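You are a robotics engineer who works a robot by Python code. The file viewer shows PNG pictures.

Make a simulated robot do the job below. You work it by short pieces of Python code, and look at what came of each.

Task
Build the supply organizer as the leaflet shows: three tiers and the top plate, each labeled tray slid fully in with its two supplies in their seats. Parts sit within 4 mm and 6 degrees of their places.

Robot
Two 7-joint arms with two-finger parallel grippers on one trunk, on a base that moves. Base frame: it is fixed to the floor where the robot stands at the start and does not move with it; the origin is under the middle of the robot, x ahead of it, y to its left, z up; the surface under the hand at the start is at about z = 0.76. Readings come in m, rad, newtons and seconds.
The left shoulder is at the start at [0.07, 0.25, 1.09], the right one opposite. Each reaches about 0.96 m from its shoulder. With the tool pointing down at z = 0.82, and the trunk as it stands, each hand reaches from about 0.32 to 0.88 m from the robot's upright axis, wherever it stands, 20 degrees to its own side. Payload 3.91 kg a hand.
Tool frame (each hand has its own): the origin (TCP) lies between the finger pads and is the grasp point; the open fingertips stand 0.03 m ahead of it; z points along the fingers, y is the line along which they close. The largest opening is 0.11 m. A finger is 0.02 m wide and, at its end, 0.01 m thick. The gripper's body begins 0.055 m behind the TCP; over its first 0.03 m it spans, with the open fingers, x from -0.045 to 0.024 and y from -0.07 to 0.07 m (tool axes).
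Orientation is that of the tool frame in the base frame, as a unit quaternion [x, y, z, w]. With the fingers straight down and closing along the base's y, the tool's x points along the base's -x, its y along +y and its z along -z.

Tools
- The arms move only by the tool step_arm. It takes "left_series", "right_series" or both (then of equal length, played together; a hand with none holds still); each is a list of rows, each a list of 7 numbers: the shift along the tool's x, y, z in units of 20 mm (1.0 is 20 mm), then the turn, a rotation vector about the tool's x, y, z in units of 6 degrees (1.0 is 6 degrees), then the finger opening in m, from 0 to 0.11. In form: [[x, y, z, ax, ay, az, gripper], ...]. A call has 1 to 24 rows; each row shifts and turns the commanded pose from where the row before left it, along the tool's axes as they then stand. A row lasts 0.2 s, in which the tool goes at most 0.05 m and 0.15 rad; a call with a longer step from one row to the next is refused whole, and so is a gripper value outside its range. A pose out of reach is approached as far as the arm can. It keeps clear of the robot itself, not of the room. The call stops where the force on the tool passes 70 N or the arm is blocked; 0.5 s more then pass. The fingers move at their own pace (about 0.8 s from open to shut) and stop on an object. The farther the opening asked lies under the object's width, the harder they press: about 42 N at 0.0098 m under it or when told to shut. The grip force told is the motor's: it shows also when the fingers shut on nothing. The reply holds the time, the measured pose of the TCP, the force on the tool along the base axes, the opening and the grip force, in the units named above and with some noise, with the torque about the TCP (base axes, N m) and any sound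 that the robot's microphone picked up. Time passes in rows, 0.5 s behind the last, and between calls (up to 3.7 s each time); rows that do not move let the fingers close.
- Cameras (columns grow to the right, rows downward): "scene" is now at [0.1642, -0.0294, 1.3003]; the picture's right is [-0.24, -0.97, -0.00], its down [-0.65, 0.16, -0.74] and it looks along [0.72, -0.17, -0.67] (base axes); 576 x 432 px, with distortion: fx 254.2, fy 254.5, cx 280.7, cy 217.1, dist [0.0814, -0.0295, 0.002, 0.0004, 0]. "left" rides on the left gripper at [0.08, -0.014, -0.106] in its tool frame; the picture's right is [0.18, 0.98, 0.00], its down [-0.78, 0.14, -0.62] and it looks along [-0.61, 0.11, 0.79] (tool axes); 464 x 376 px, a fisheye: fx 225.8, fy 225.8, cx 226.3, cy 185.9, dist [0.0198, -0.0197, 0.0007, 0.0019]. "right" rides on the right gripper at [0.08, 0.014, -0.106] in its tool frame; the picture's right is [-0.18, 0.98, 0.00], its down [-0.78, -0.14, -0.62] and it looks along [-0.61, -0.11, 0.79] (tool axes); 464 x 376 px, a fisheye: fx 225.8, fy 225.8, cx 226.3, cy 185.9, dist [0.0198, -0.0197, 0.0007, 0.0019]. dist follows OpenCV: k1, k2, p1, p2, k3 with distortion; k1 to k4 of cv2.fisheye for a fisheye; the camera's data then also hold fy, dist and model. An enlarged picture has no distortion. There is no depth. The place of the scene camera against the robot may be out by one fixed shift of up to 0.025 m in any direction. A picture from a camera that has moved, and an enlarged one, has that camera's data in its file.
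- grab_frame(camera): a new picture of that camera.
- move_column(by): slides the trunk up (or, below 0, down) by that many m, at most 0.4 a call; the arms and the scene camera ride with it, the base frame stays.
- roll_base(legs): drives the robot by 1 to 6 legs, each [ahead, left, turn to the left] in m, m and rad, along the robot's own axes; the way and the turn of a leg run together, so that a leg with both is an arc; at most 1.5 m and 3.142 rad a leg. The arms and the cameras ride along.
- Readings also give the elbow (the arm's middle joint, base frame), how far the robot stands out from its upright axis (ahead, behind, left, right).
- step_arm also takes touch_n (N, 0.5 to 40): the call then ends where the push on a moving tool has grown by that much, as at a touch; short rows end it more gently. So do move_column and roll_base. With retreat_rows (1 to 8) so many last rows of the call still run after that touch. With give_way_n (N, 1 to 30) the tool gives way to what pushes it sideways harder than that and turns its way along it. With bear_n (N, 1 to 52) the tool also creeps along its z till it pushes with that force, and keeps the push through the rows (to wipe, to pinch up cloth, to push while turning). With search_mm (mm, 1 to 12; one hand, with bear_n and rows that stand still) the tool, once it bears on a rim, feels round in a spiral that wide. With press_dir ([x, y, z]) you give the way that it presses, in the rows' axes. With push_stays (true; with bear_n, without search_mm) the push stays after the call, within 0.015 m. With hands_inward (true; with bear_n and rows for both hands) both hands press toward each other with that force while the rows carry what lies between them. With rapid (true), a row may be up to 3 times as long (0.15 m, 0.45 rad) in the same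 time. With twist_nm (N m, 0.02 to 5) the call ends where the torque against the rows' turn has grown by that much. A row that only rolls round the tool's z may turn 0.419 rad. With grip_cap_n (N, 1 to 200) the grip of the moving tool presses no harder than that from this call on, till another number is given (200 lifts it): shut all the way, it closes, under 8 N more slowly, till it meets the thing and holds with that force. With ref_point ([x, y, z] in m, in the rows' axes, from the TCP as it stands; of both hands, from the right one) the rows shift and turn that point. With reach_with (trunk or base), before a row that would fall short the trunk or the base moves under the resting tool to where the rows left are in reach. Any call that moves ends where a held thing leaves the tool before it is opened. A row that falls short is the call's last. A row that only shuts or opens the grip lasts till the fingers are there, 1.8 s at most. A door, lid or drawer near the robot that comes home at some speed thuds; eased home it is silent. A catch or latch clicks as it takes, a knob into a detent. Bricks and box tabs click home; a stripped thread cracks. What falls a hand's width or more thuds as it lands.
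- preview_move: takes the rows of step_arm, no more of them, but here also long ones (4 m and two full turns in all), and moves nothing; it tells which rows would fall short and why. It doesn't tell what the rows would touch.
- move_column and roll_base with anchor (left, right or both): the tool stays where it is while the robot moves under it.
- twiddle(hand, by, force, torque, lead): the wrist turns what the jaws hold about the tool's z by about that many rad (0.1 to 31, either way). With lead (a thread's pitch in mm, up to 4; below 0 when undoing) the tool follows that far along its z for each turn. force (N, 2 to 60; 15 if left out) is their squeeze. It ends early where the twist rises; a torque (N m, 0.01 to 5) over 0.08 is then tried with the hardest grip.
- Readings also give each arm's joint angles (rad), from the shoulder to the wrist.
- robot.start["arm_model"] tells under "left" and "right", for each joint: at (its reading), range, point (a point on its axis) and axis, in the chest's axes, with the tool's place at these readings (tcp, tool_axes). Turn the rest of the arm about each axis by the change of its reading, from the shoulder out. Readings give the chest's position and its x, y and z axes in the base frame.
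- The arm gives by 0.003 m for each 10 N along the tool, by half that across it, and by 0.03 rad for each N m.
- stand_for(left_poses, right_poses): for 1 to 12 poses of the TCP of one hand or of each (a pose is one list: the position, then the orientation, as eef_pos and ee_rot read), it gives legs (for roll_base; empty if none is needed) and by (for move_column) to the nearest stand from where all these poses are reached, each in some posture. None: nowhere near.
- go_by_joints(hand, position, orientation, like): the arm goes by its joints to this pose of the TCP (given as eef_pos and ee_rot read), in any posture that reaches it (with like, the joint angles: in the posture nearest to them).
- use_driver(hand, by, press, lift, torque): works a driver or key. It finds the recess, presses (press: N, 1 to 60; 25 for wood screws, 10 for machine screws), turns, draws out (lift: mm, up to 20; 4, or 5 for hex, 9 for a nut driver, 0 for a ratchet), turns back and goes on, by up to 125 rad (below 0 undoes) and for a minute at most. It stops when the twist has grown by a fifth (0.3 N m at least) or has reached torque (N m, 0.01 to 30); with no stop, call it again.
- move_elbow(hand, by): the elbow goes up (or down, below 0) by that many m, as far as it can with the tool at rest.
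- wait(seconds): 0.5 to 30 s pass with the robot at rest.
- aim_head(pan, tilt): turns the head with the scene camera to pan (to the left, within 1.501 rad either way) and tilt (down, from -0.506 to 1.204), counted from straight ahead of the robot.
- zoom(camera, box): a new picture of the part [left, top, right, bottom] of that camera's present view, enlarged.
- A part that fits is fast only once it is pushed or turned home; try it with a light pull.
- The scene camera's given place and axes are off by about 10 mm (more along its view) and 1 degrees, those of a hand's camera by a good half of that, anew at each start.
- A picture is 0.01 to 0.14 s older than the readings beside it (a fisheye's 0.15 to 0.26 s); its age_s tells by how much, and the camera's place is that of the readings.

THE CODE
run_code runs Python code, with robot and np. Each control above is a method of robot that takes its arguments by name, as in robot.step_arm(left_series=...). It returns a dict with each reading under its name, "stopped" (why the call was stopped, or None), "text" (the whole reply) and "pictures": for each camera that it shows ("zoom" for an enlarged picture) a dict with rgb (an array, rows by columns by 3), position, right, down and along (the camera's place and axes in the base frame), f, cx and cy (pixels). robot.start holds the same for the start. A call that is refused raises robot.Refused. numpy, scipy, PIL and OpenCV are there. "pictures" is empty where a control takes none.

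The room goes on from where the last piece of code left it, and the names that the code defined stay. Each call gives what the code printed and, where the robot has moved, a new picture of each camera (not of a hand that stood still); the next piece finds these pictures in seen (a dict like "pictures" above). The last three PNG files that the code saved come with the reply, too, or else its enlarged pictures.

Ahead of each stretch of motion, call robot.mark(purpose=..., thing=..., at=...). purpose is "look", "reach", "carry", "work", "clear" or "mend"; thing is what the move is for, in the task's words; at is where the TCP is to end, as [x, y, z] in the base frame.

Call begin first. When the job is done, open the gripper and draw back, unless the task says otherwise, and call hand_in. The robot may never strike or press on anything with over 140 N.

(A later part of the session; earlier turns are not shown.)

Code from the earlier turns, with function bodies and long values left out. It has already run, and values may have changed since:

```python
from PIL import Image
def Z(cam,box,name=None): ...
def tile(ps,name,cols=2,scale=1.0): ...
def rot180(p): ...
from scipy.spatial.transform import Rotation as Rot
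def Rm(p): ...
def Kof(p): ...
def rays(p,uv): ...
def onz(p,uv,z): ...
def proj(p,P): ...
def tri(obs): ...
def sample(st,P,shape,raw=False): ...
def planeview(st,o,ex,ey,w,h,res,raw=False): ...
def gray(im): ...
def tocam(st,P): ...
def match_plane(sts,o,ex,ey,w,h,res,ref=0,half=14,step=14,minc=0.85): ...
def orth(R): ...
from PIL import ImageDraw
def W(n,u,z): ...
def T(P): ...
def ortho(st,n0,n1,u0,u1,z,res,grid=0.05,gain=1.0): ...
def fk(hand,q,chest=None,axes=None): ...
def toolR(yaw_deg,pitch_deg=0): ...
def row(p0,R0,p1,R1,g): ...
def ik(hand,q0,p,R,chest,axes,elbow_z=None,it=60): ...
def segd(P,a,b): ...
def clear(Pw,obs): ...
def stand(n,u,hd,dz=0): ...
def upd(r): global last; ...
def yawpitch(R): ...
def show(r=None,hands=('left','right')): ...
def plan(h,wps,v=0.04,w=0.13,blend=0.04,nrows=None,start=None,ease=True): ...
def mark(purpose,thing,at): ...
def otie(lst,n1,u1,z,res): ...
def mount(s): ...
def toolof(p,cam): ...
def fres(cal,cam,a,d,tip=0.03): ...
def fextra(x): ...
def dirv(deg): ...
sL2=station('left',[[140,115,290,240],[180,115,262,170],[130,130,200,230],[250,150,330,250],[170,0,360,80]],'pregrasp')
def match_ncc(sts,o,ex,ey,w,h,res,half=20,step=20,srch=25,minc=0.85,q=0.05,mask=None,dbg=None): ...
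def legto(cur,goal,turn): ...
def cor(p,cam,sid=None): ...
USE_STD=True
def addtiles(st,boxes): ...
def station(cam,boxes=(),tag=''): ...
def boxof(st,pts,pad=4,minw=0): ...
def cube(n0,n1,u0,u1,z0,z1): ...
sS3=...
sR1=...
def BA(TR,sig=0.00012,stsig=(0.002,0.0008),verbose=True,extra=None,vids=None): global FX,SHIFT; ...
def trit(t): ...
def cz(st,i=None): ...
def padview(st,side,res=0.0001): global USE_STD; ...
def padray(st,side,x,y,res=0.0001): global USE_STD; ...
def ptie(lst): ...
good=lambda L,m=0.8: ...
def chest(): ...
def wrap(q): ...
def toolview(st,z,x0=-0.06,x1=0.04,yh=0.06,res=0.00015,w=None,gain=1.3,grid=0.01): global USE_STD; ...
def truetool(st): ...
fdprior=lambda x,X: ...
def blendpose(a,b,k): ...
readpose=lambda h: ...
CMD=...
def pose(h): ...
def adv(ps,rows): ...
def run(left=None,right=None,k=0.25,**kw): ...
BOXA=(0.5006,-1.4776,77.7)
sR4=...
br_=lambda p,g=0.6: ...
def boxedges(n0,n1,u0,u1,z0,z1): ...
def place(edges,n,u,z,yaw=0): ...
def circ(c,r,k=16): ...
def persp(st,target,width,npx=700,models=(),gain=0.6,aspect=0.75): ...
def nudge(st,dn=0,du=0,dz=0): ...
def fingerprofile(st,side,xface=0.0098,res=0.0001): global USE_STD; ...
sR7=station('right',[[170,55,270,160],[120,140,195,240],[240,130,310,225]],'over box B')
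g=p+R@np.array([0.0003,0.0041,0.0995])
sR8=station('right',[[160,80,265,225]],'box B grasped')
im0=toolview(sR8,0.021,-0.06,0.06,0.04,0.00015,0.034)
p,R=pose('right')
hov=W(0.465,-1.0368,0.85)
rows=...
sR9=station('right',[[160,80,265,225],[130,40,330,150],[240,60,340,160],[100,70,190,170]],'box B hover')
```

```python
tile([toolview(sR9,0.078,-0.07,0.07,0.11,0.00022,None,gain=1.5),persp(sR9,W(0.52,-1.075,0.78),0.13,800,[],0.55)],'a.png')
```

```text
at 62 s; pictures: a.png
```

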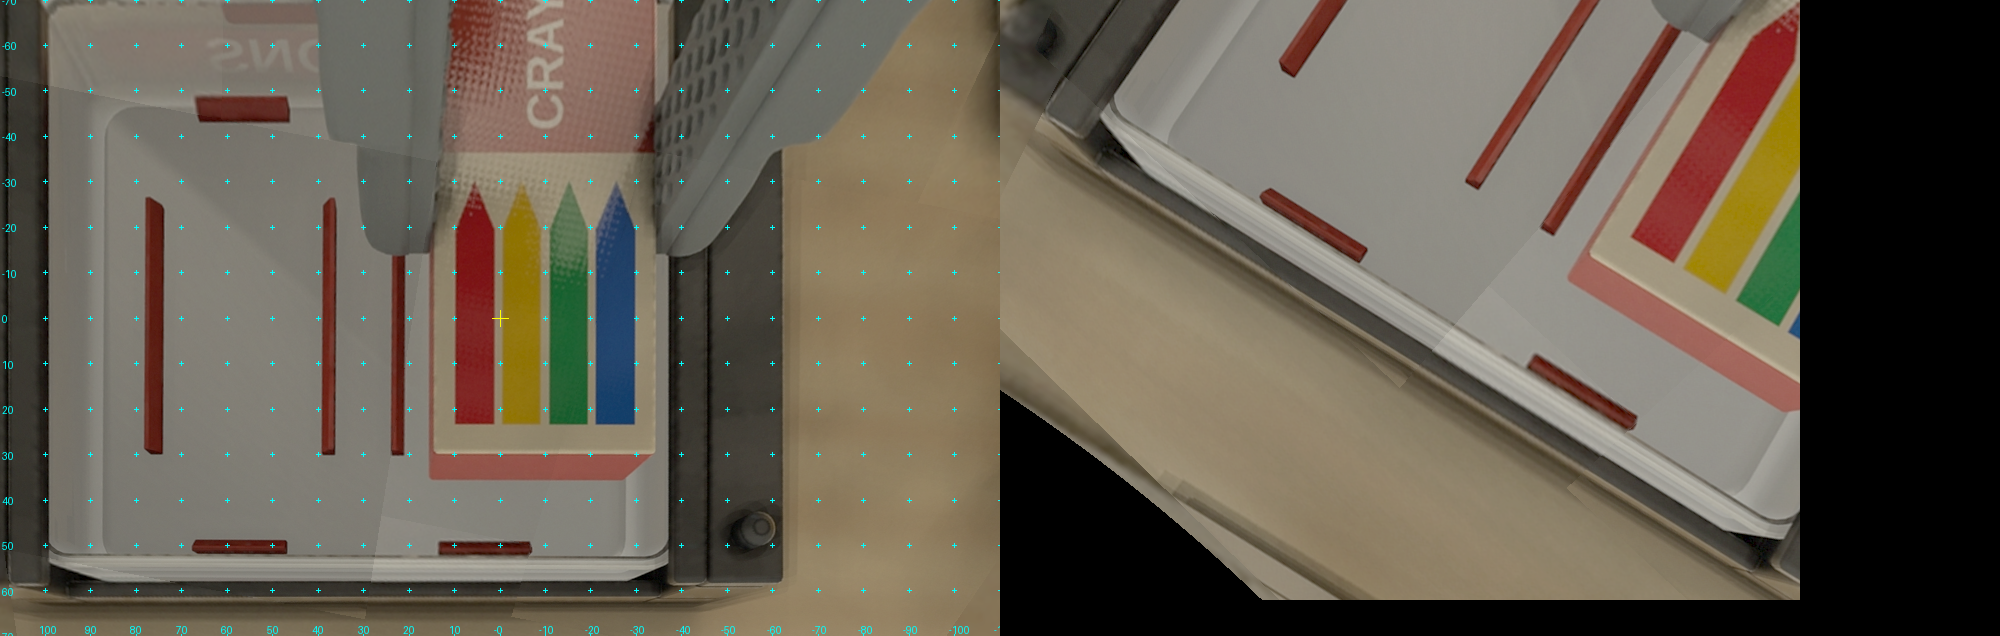

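```python
def rel(dx=0,dy=0,dz=0,ax=0,ay=0,az=0,g=None,h=None,n=1):
    return [[dx/0.02/n,dy/0.02/n,dz/0.02/n,ax/np.radians(6)/n,ay/np.radians(6)/n,az/np.radians(6)/n,g] for _ in range(n)]
g_=0.028
rows=rel(0.0029,0.0031,0.012,az=0.004,g=g_,n=2)+rel(dz=0.033,g=g_,n=7)
r=run(right=rows,touch_n=3)
```

```text
t 64.3 stopped stopped in row 9 (right hand): the force on the tool changed by as much as was asked; the commanded pose now lies on the row's line, as far along as the tool got base [0.4227, -0.9765, 0.449] chest z 1.0853
  right T [ 0.4686 -1.0396  0.8071] yaw -0.32 z [-0.001 -0.006 -1.   ] F [-0.8  0.6 -0.1] M [0.02 0.04 0.02] w 0.033 gf 21.6 elb [ 0.408 -1.392  1.11 ] q [ 1.64  0.24 -1.87  1.73 -1.55  1.28  1.48]
  > right joints allow a turn about the tool's z of: [1.571, -4.363]
  > stopped in row 9 (right hand): the force on the tool changed by as much as was asked; the commanded pose now lies on the row's line, as far along as the tool got
  read-cmd mm [0.7 0.3 2.6] mrad [-4.3  1.5 -0.5]
at 64 s; pictures: scene, right
```

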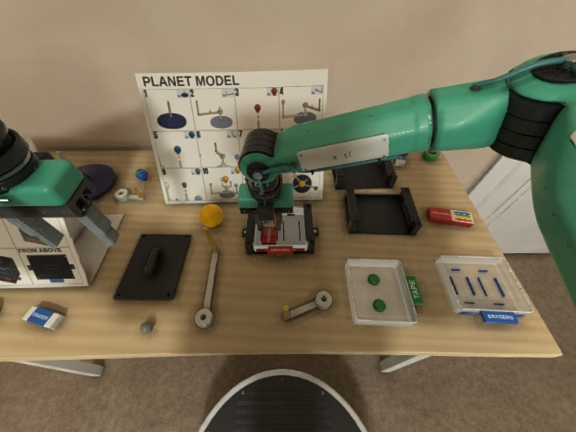

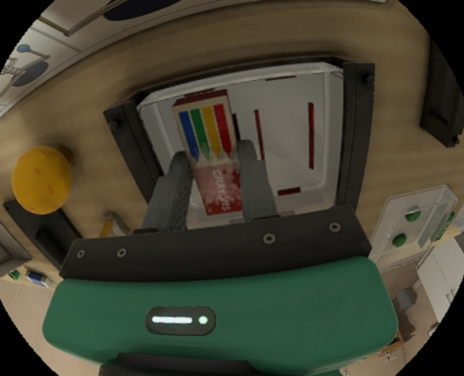

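```python
sR10=station('right',[[150,70,280,180],[160,140,265,225],[240,60,340,200]],'box B down'); sR10['w']=0.033
sS8=station('scene',[[235,195,325,262]],'box B down')
tile([toolview(sR10,0.036,-0.06,0.065,0.085,0.0002,None,gain=1.6),ortho(sS8,0.40,0.525,-1.15,-0.98,0.7855,0.0002,0.01,1.3)],'a.png')
```

```text
at 64 s; pictures: a.png
```

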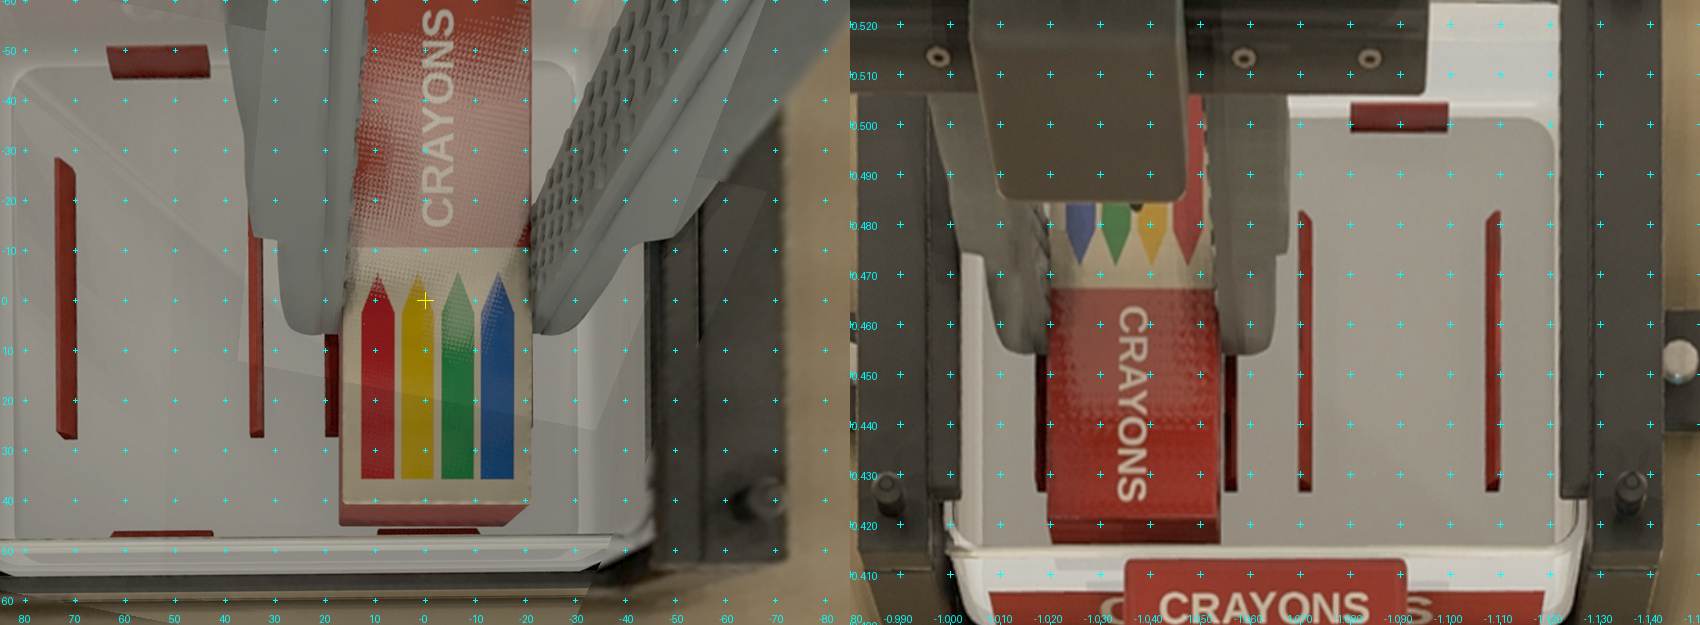

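```python
p,R=pose('right')
hov=W(BOXA[0],BOXA[1],0.865)
rows,path=plan('right',[(p-R[:,2]*0.075,R,0.038),(W(0.48,-1.25,0.895),toolR(38),0.05),(hov+[0,0,0.02],toolR(BOXA[2]),0.05),(hov,None,0.05)],v=0.045,w=0.14,blend=0.035)
for r_,(pp,_) in zip(rows,path): r_[6]=0.038 if pp[2]<0.86 and T(pp)[1]>-1.1 else 0.05
print(len(rows))
mark('clear','crayon box',p+[0,0,0.075])
r=run(right=[[0]*6+[0.038]]+rows)
sR11=station('right',[[160,60,275,200]],'over box A'); sR11['w']=0.05
sS9=station('scene',[[235,195,325,262]],'box B in')
print('cam',T(toolof(sR11['base'],'right')[0]),yawpitch(toolof(sR11['base'],'right')[1]))
tile([toolview(sR11,0.0855,-0.06,0.06,0.045,0.0002,0.05),ortho(sS9,0.40,0.525,-1.15,-0.98,0.7855,0.0002,0.01,1.3)],'a.png')
```

```text
14
t 68.5 stopped None base [0.4227, -0.9765, 0.449] chest z 1.0843
  right T [ 0.5011 -1.4778  0.8645] yaw 77.70 z [ 0.     0.009 -1.   ] F [-0.3  0.4  0. ] M [ 0.   -0.02 -0.02] w 0.0499 gf 0.1 elb [ 0.189 -1.673  1.107] q [ 1.73  1.17 -1.84  1.8  -1.53  1.42 -0.74]
  > right joints allow a turn about the tool's z of: [3.665, -2.269]
  read-cmd mm [ 0.5 -0.2 -0.5] mrad [ 8.9 -0.1 -0. ]
cam [ 0.5022 -1.4802  0.8647] (np.float64(77.61130884517594), array([-0.0003,  0.0075, -1.    ]))
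at 68 s; pictures: scene, right, a.png
```

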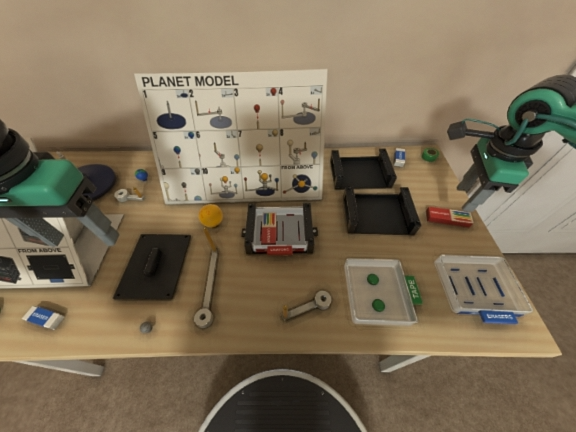

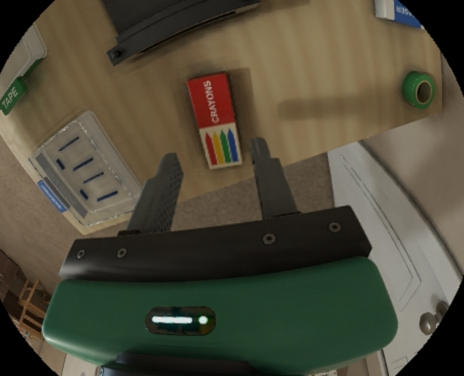

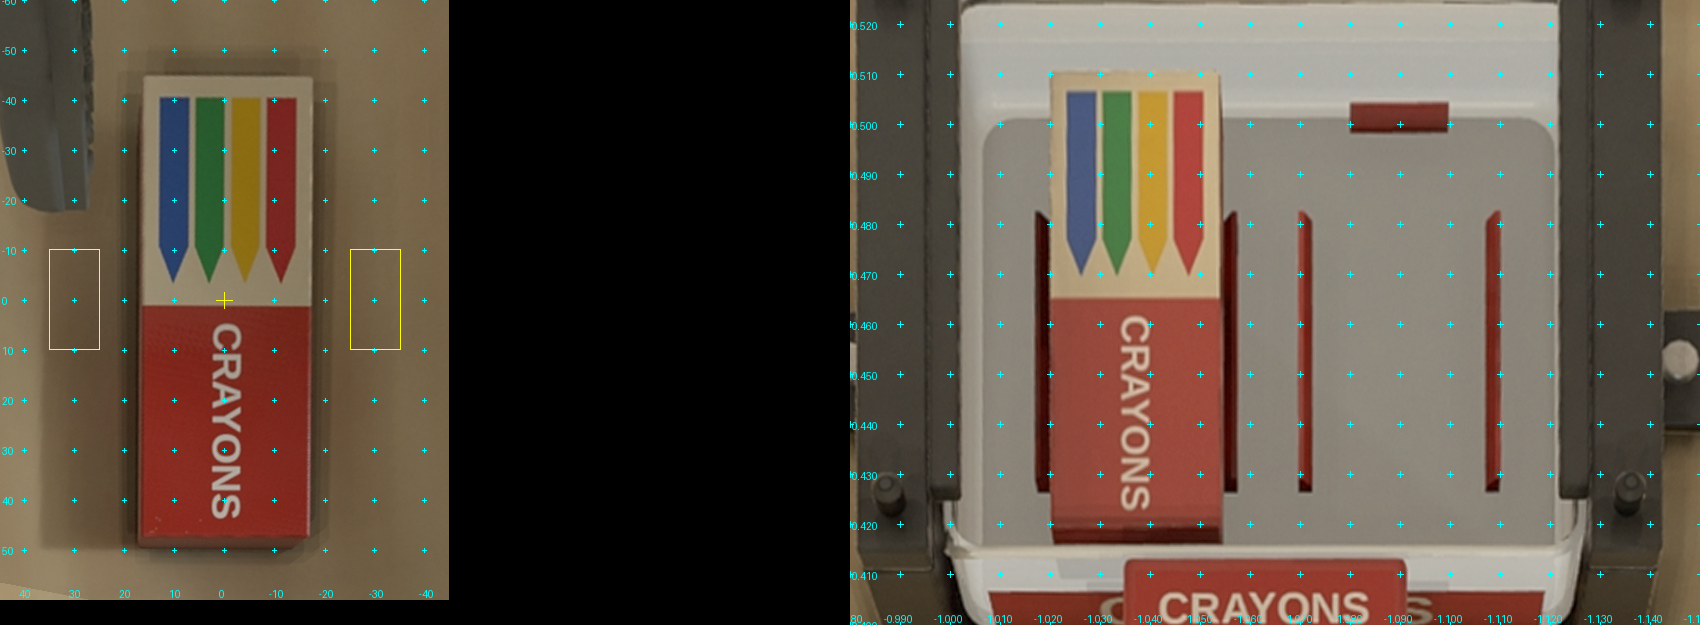

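```python
p,R=pose('right')
g=p+R@np.array([0.0011,-0.0004,0.064]); Rg=R@Rot.from_rotvec([0,0,0.009]).as_matrix()
rows,_=plan('right',[(g,Rg,0.046)],v=0.03)
mark('reach','crayon box',g)
r=run(right=rows+[[0]*6+[0.028]])
assert 0.031<r['right_width']<0.036
p,R=pose('right')
hov=W(0.4675,-1.0935,0.85)
rows,path=plan('right',[(p+[0,0,0.075],R,None),(W(0.475,-1.27,0.885),toolR(35),None),(hov+[0,0,0.022],toolR(0),None),(hov,toolR(-0.3),None)],v=0.045,w=0.14,blend=0.04)
print(len(rows))
mark('carry','crayon box',W(0.465,-1.0907,0.807))
r=run(right=rows)
sR12=station('right',[[160,80,265,225],[100,40,280,150],[230,60,340,190],[100,90,190,200]],'box A hover'); sR12['w']=0.033
print('cam',T(toolof(sR12['base'],'right')[0]),yawpitch(toolof(sR12['base'],'right')[1]))
tile([toolview(sR12,0.0215,-0.06,0.06,0.04,0.0002,0.034),toolview(sR12,0.078,-0.06,0.07,0.09,0.0002,None,gain=1.5)],'a.png')
```

```text
t 70.2 stopped None base [0.4227, -0.9765, 0.449] chest z 1.0899
  right T [ 0.5019 -1.4771  0.7998] yaw 77.13 z [ 0.005  0.003 -1.   ] F [-0.6 -0.5  0.5] M [-0.02 -0.01  0.02] w 0.0332 gf 22.7 elb [ 0.197 -1.671  1.091] q [ 1.61  1.15 -1.88  1.78 -1.61  1.29 -0.72]
  > right joints allow a turn about the tool's z of: [3.665, -2.269]
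  read-cmd mm [ 1.4 -0.7 -1.1] mrad [ 0.3 -5.4 -1. ]
14
t 74.2 stopped None base [0.4227, -0.9765, 0.449] chest z 1.0901
  right T [ 0.4663 -1.0956  0.8493] yaw -0.19 z [-0.004 -0.001 -1.   ] F [-0.8  0.4 -0.7] M [-0.01  0.02  0.02] w 0.0332 gf 22.0 elb [ 0.39  -1.452  1.121] q [ 1.66  0.4  -1.81  1.84 -1.54  1.36  1.43]
  > right joints allow a turn about the tool's z of: [1.571, -4.363]
  read-cmd mm [-1.2 -2.1 -0.7] mrad [-1.   4.4  2. ]
cam [ 0.4662 -1.0966  0.8508] (np.float64(-0.33823397826034096), array([-0.003 , -0.0013, -1.    ]))
at 74 s; pictures: scene, right, a.png
```

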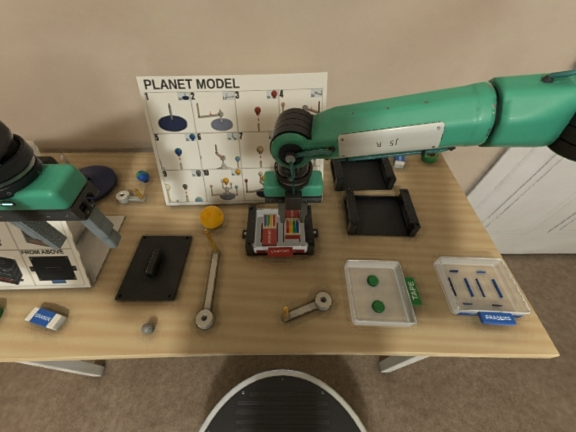

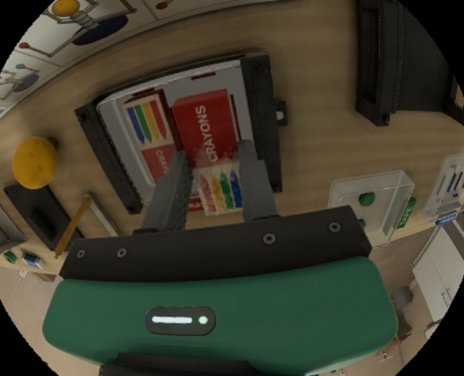

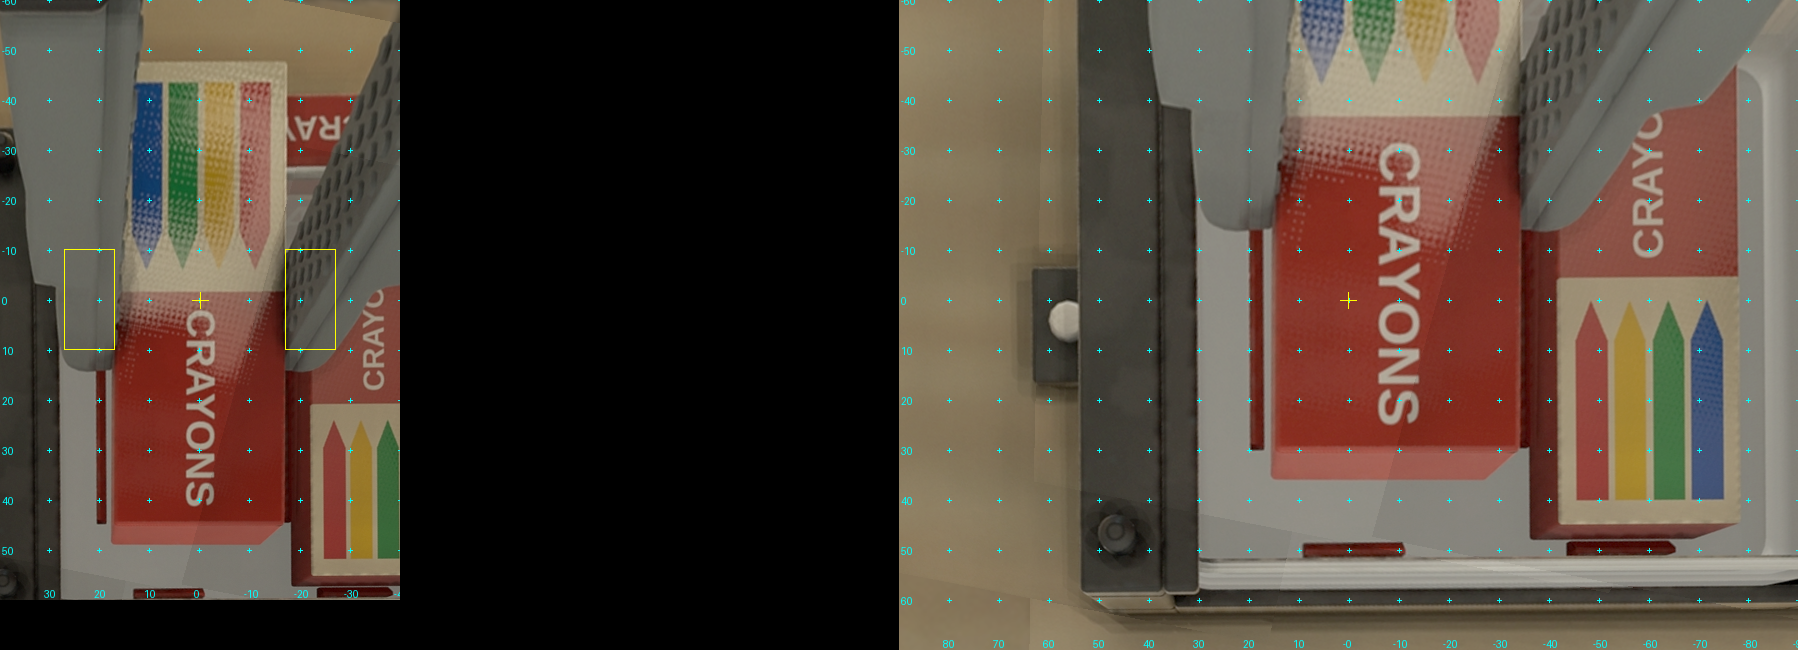

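```python
rows=rel(0.0029,-0.001,0.012,az=-0.009,g=g_,n=2)+rel(dz=0.034,g=g_,n=7)
r=run(right=rows,touch_n=3)
sR13=station('right',[[150,70,280,180],[80,80,190,200]],'box A down'); sR13['w']=0.033
sS10=station('scene',[[235,195,325,262]],'box A down')
tile([toolview(sR13,0.036,-0.06,0.065,0.085,0.0002,None,gain=1.6),ortho(sS10,0.40,0.525,-1.15,-0.98,0.7855,0.0002,0.01,1.3)],'a.png')
```

```text
t 76.8 stopped stopped in row 9 (right hand): the force on the tool changed by as much as was asked; the commanded pose now lies on the row's line, as far along as the tool got base [0.4227, -0.9765, 0.449] chest z 1.0901
  right T [ 0.4692 -1.0949  0.8069] yaw 0.15 z [-0.001  0.004 -1.   ] F [-1.8 -0.2 -0.6] M [-0.03  0.13 -0.03] w 0.0332 gf 22.1 elb [ 0.391 -1.447  1.094] q [ 1.6   0.39 -1.84  1.81 -1.61  1.31  1.42]
  > right joints allow a turn about the tool's z of: [1.571, -4.363]
  > stopped in row 9 (right hand): the force on the tool changed by as much as was asked; the commanded pose now lies on the row's line, as far along as the tool got
  read-cmd mm [-0.8 -1.8  3.1] mrad [ 4.6 -0.  -1.7]
at 77 s; pictures: scene, right, a.png
```

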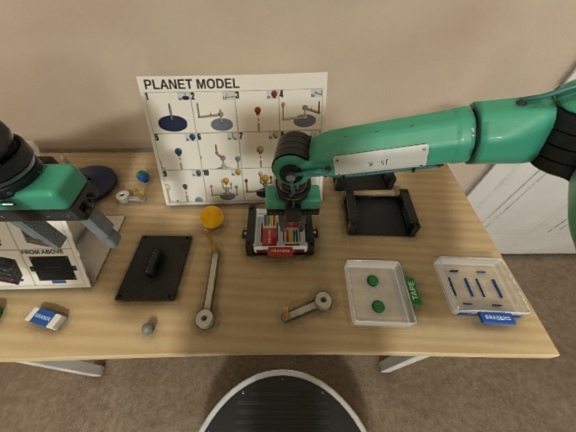

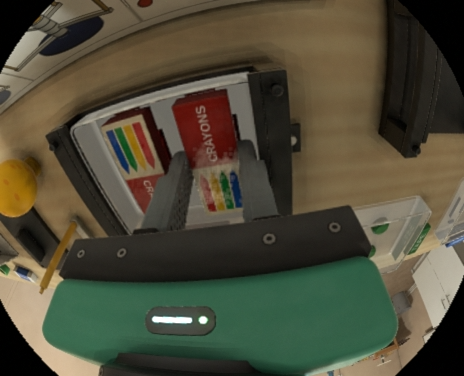

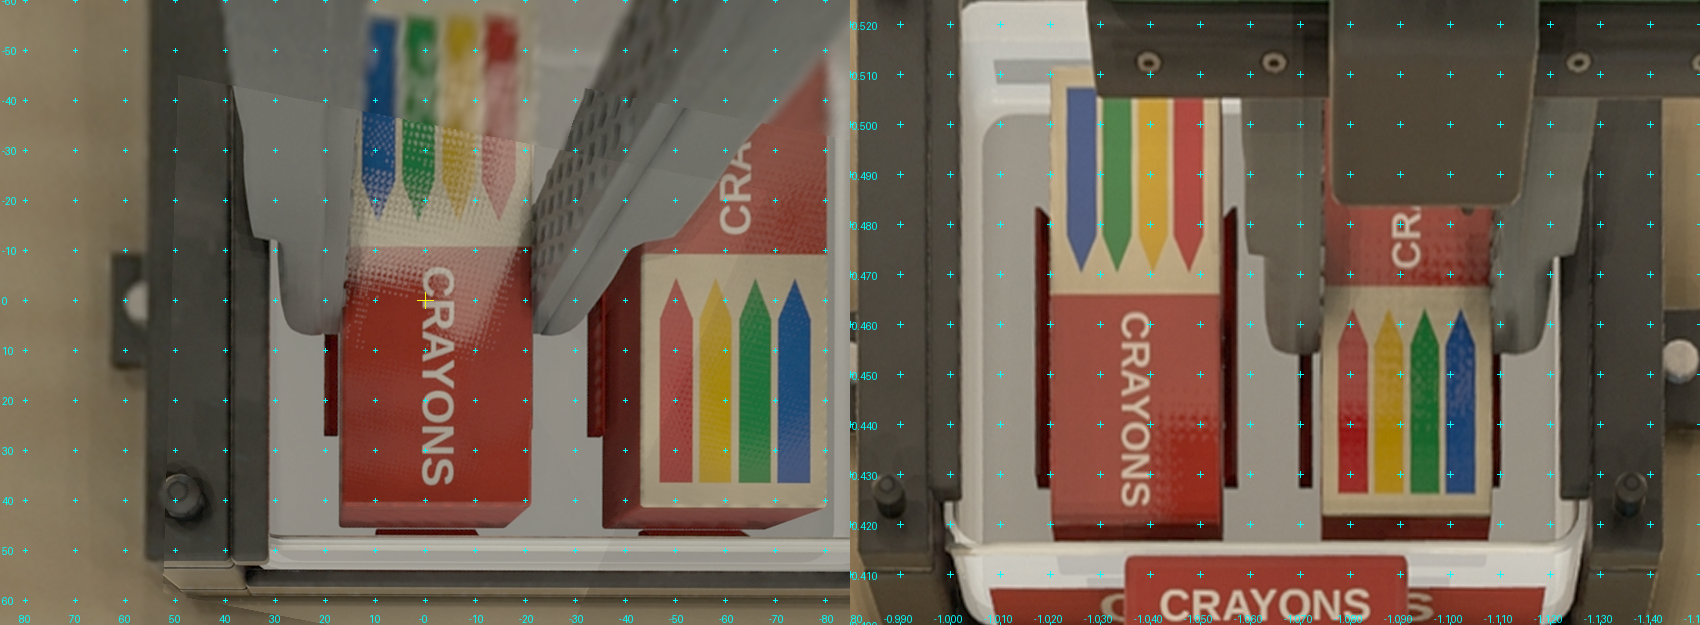

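```python
tile([ortho(st,0.435,0.59,-1.40,-1.205,0.8005,0.00025,0.01,1.8) for st in (sS3,sR4)]+[ortho(st,0.59,0.745,-1.385,-1.19,0.8005,0.00025,0.01,1.8) for st in (sS3,sR4)],'a.png')
```

```text
at 77 s; pictures: a.png
```

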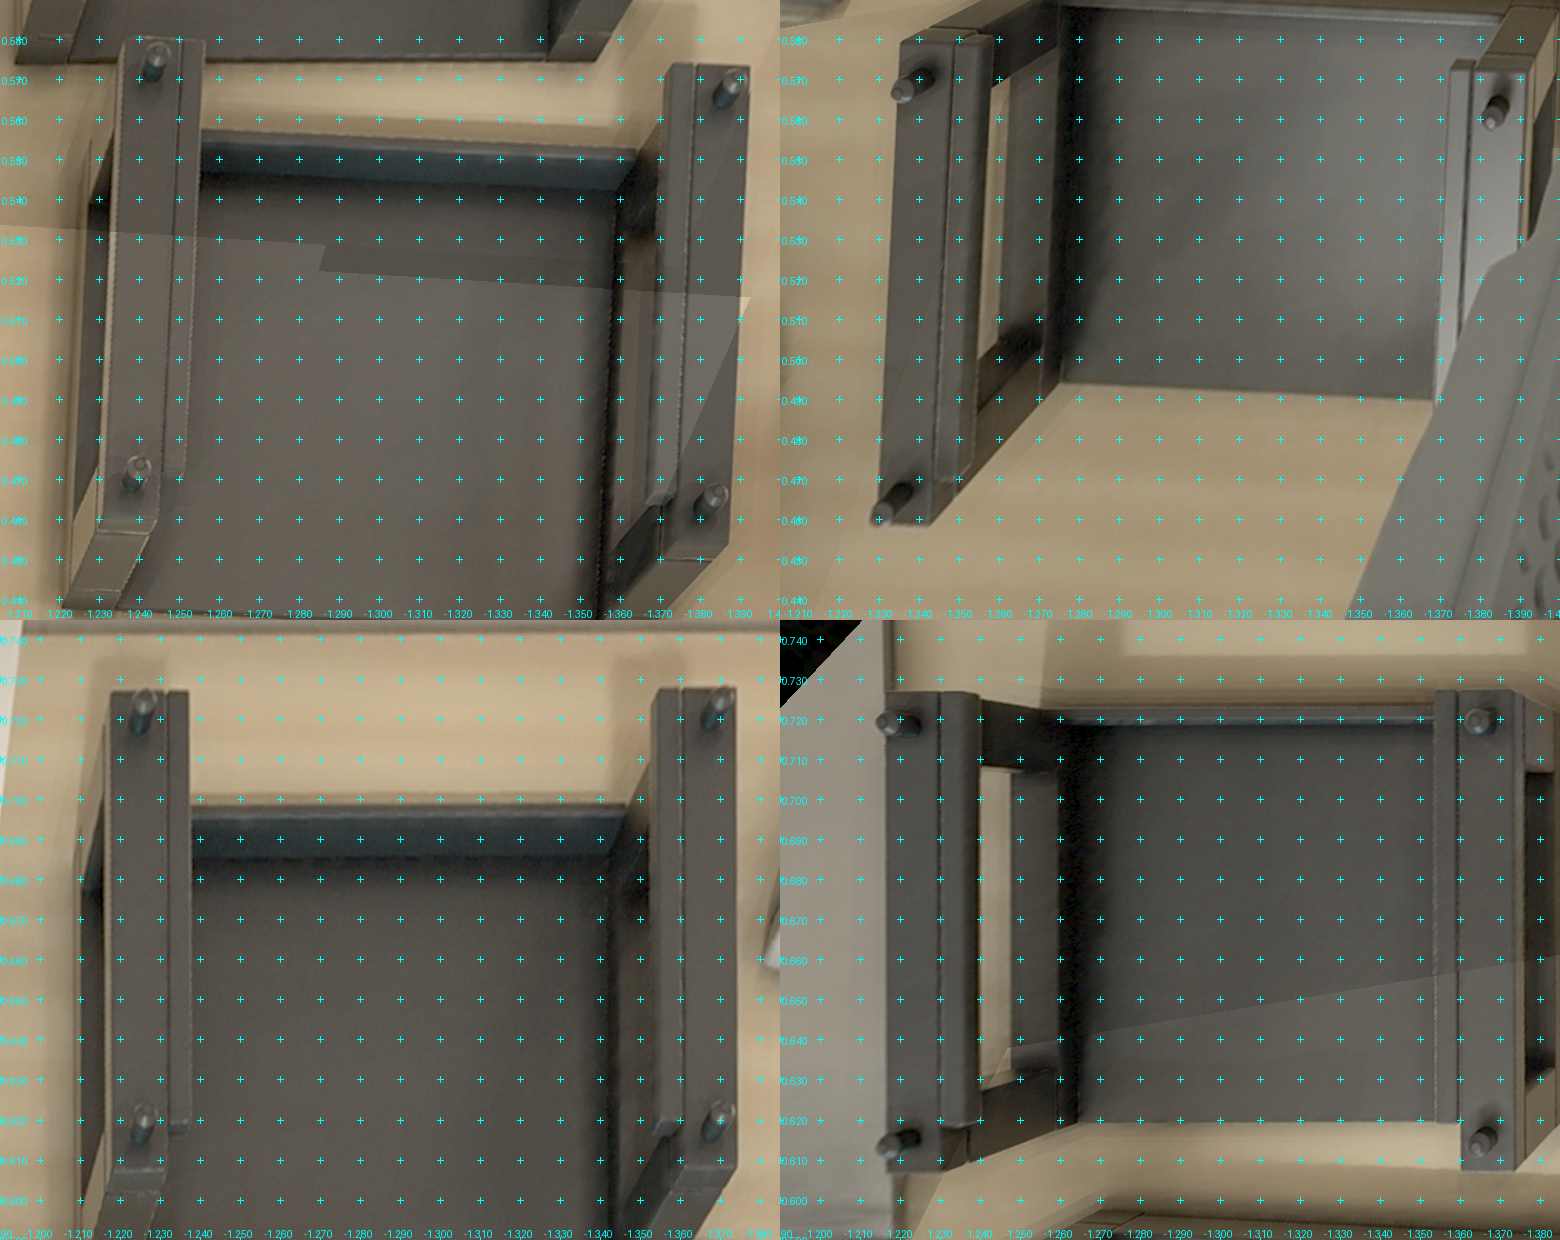

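```python
T2=(0.5168,-1.3114,-2.65); T3=(0.6678,-1.2959,0.22)
rail=lambda t,z:W(t[0],t[1],z)+0.0685*dirv(t[2]-90)
p,R=pose('right'); p=p+R[:,2]*0.0015
hov=rail(T2,0.86)
rows,path=plan('right',[(p-R[:,2]*0.075,R,0.038),(hov+[0,0,0.025],toolR(T2[2]),0.044),(hov,None,0.044)],v=0.045,w=0.14,blend=0.035,start=(p,R))
for r_,(pp,_) in zip(rows,path): r_[6]=0.038 if pp[2]<0.86 and T(pp)[1]>-1.15 else 0.044
print(len(rows))
mark('clear','crayon box',p+[0,0,0.075])
r=run(right=rel(dz=0.0015,g=0.028)+[[0]*6+[0.038]]+rows)
sR14=station('right',[[170,40,265,180],[30,60,190,215]],'over tier 2'); sR14['w']=0.044
sS11=station('scene',[[235,195,325,262]],'boxes in')
print('cam',T(toolof(sR14['base'],'right')[0]),yawpitch(toolof(sR14['base'],'right')[1]))
tile([toolview(sR14,0.0595,-0.08,0.075,0.05,0.0002,0.044,gain=1.9),ortho(sS11,0.385,0.54,-1.15,-0.98,0.7855,0.0002,0.01,1.3)],'a.png')
```

```text
11
t 80.6 stopped None base [0.4227, -0.9765, 0.449] chest z 1.0955
  right T [ 0.515  -1.3784  0.8614] yaw -2.43 z [ 0.003 -0.003 -1.   ] F [ 0.7 -0.2  0.3] M [0.02 0.   0.01] w 0.0439 gf 0.0 elb [ 0.253 -1.637  1.114] q [ 1.68  0.99 -1.82  1.84 -1.56  1.4   0.88]
  > right joints allow a turn about the tool's z of: [2.094, -3.84]
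  read-cmd mm [1.4 1.4 1.4] mrad [-2.9 -3.4  3.8]
cam [ 0.5149 -1.3797  0.8617] (np.float64(-2.4627161209738913), array([ 0.0036, -0.0011, -1.    ]))
at 81 s; pictures: scene, right, a.png
```

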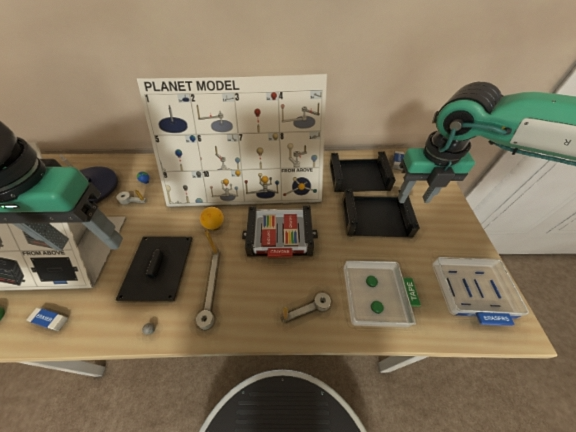

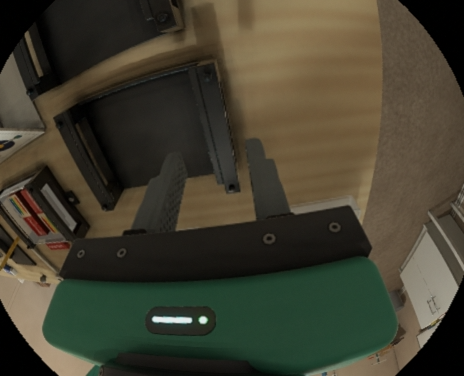

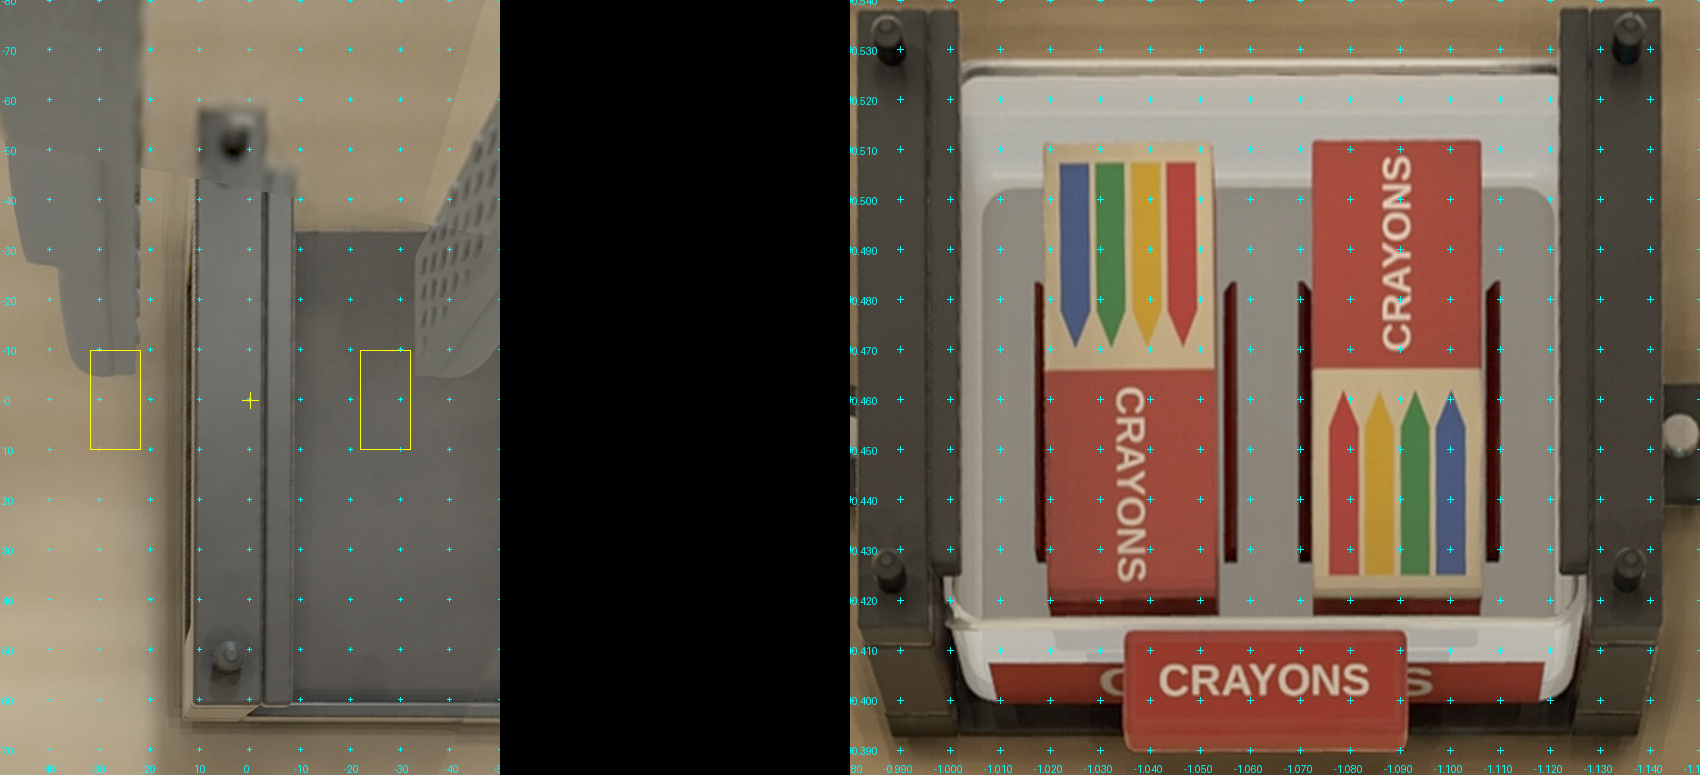

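```python
p,R=pose('right')
g=p+R@np.array([0.001,0.001,0.0635]); Rg=R@Rot.from_rotvec([0,0,0.007]).as_matrix()
rows,_=plan('right',[(g,Rg,0.036)],v=0.025)
mark('reach','second tier',g)
r=run(right=rows+[[0]*6+[0.0]])
sR15=station('right',[[165,40,275,150],[170,130,265,225],[20,50,190,230]],'tier 2 grasped'); sR15['w']=0.02
print('cam',T(toolof(sR15['base'],'right')[0]),yawpitch(toolof(sR15['base'],'right')[1]))
Image.fromarray(toolview(sR15,-0.003,-0.05,0.08,0.17,0.00025,0.02,gain=1.9)[:,540:]).save('a.png')
```

```text
t 82.5 stopped None base [0.4227, -0.9765, 0.449] chest z 1.0941
  right T [ 0.5146 -1.3794  0.7963] yaw -2.88 z [ 0.    -0.006 -1.   ] F [ 0.9 -0.3  0.4] M [-0.06  0.01 -0.01] w 0.0189 gf 41.7 elb [ 0.262 -1.631  1.094] q [ 1.6   0.96 -1.88  1.8  -1.63  1.29  0.9 ]
  > right joints allow a turn about the tool's z of: [2.094, -3.84]
  read-cmd mm [-0.4  1.2 -0.6] mrad [-5.6  0.4  2. ]
cam [ 0.5152 -1.3807  0.7977] (np.float64(-2.940828407990413), array([-0.0046, -0.0045, -1.    ]))
at 83 s; pictures: scene, right, a.png
```

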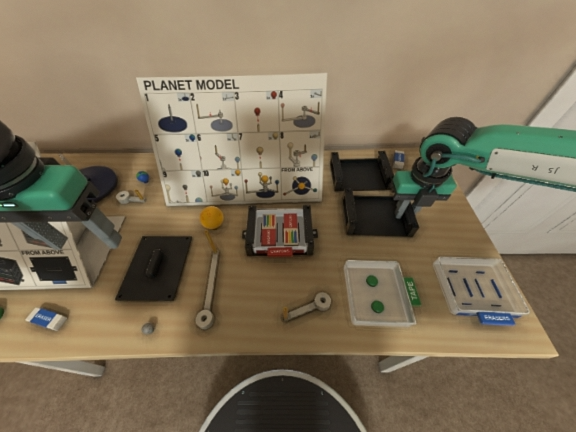

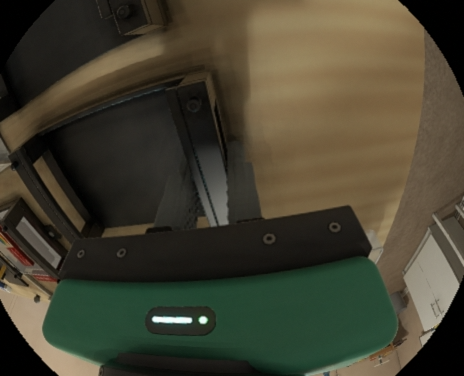

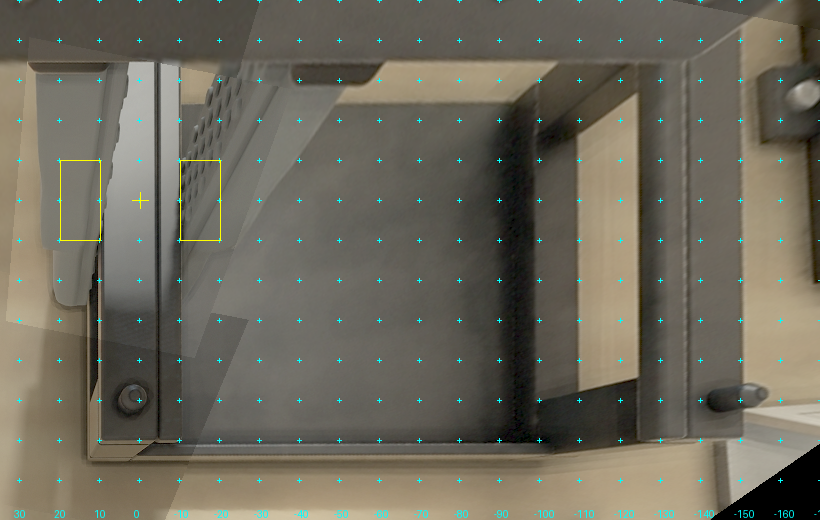

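```python
p,R=pose('right')
hov=W(0.468,-1.1355,0.857)
rows,path=plan('right',[(p+W(-0.003,0,0.078),R,None),(W(0.475,-1.28,0.882),toolR(-1.5),None),(hov+[0,0,0.018],toolR(-0.1),None),(hov,None,None)],v=0.035,blend=0.035)
print(len(rows))
mark('carry','second tier',hov-[0,0,0.02])
r=run(right=rows)
sR16=station('right',[[165,40,275,150],[170,130,265,225],[20,50,190,230],[20,120,110,230]],'tier 2 hover'); sR16['w']=0.02
print('cam',T(toolof(sR16['base'],'right')[0]),yawpitch(toolof(sR16['base'],'right')[1]))
sS12=station('scene',[[232,170,332,262],[236,205,286,260],[280,205,330,260],[160,120,250,210]],'tier 2 hover')
sL10=station('left',[],'tier 2 hover'); addtiles(sL10,[boxof(sL10,cube(0.39,0.53,-1.145,-0.98,0.76,0.87),2),boxof(sL10,cube(0.40,0.53,-1.0,-0.98,0.79,0.83),2),[35,180,135,260]])
tile([toolview(sR16,-0.004,-0.05,0.08,0.17,0.00025,0.02,gain=1.9)[:,540:],br_(sS12['tiles'][0]),persp(sL10,W(0.46,-1.03,0.81),0.22,800)],'a.png')
```

```text
12
t 85.9 stopped None base [0.4227, -0.9765, 0.449] chest z 1.0941
  right T [ 0.4667 -1.1349  0.8566] yaw -0.19 z [ 0.     0.002 -1.   ] F [ 0.3 -0.3 -1. ] M [-0.06  0.04 -0.02] w 0.0189 gf 41.9 elb [ 0.376 -1.485  1.124] q [ 1.66  0.5  -1.79  1.89 -1.56  1.37  1.38]
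  > right joints allow a turn about the tool's z of: [1.571, -4.363]
  read-cmd mm [-1.3  0.6 -0.4] mrad [ 1.9 -0.5 -1.5]
cam [ 0.4685 -1.1361  0.859 ] (np.float64(-0.13083857362335535), array([-0.0009,  0.0009, -1.    ]))
at 86 s; pictures: scene, right, a.png
```

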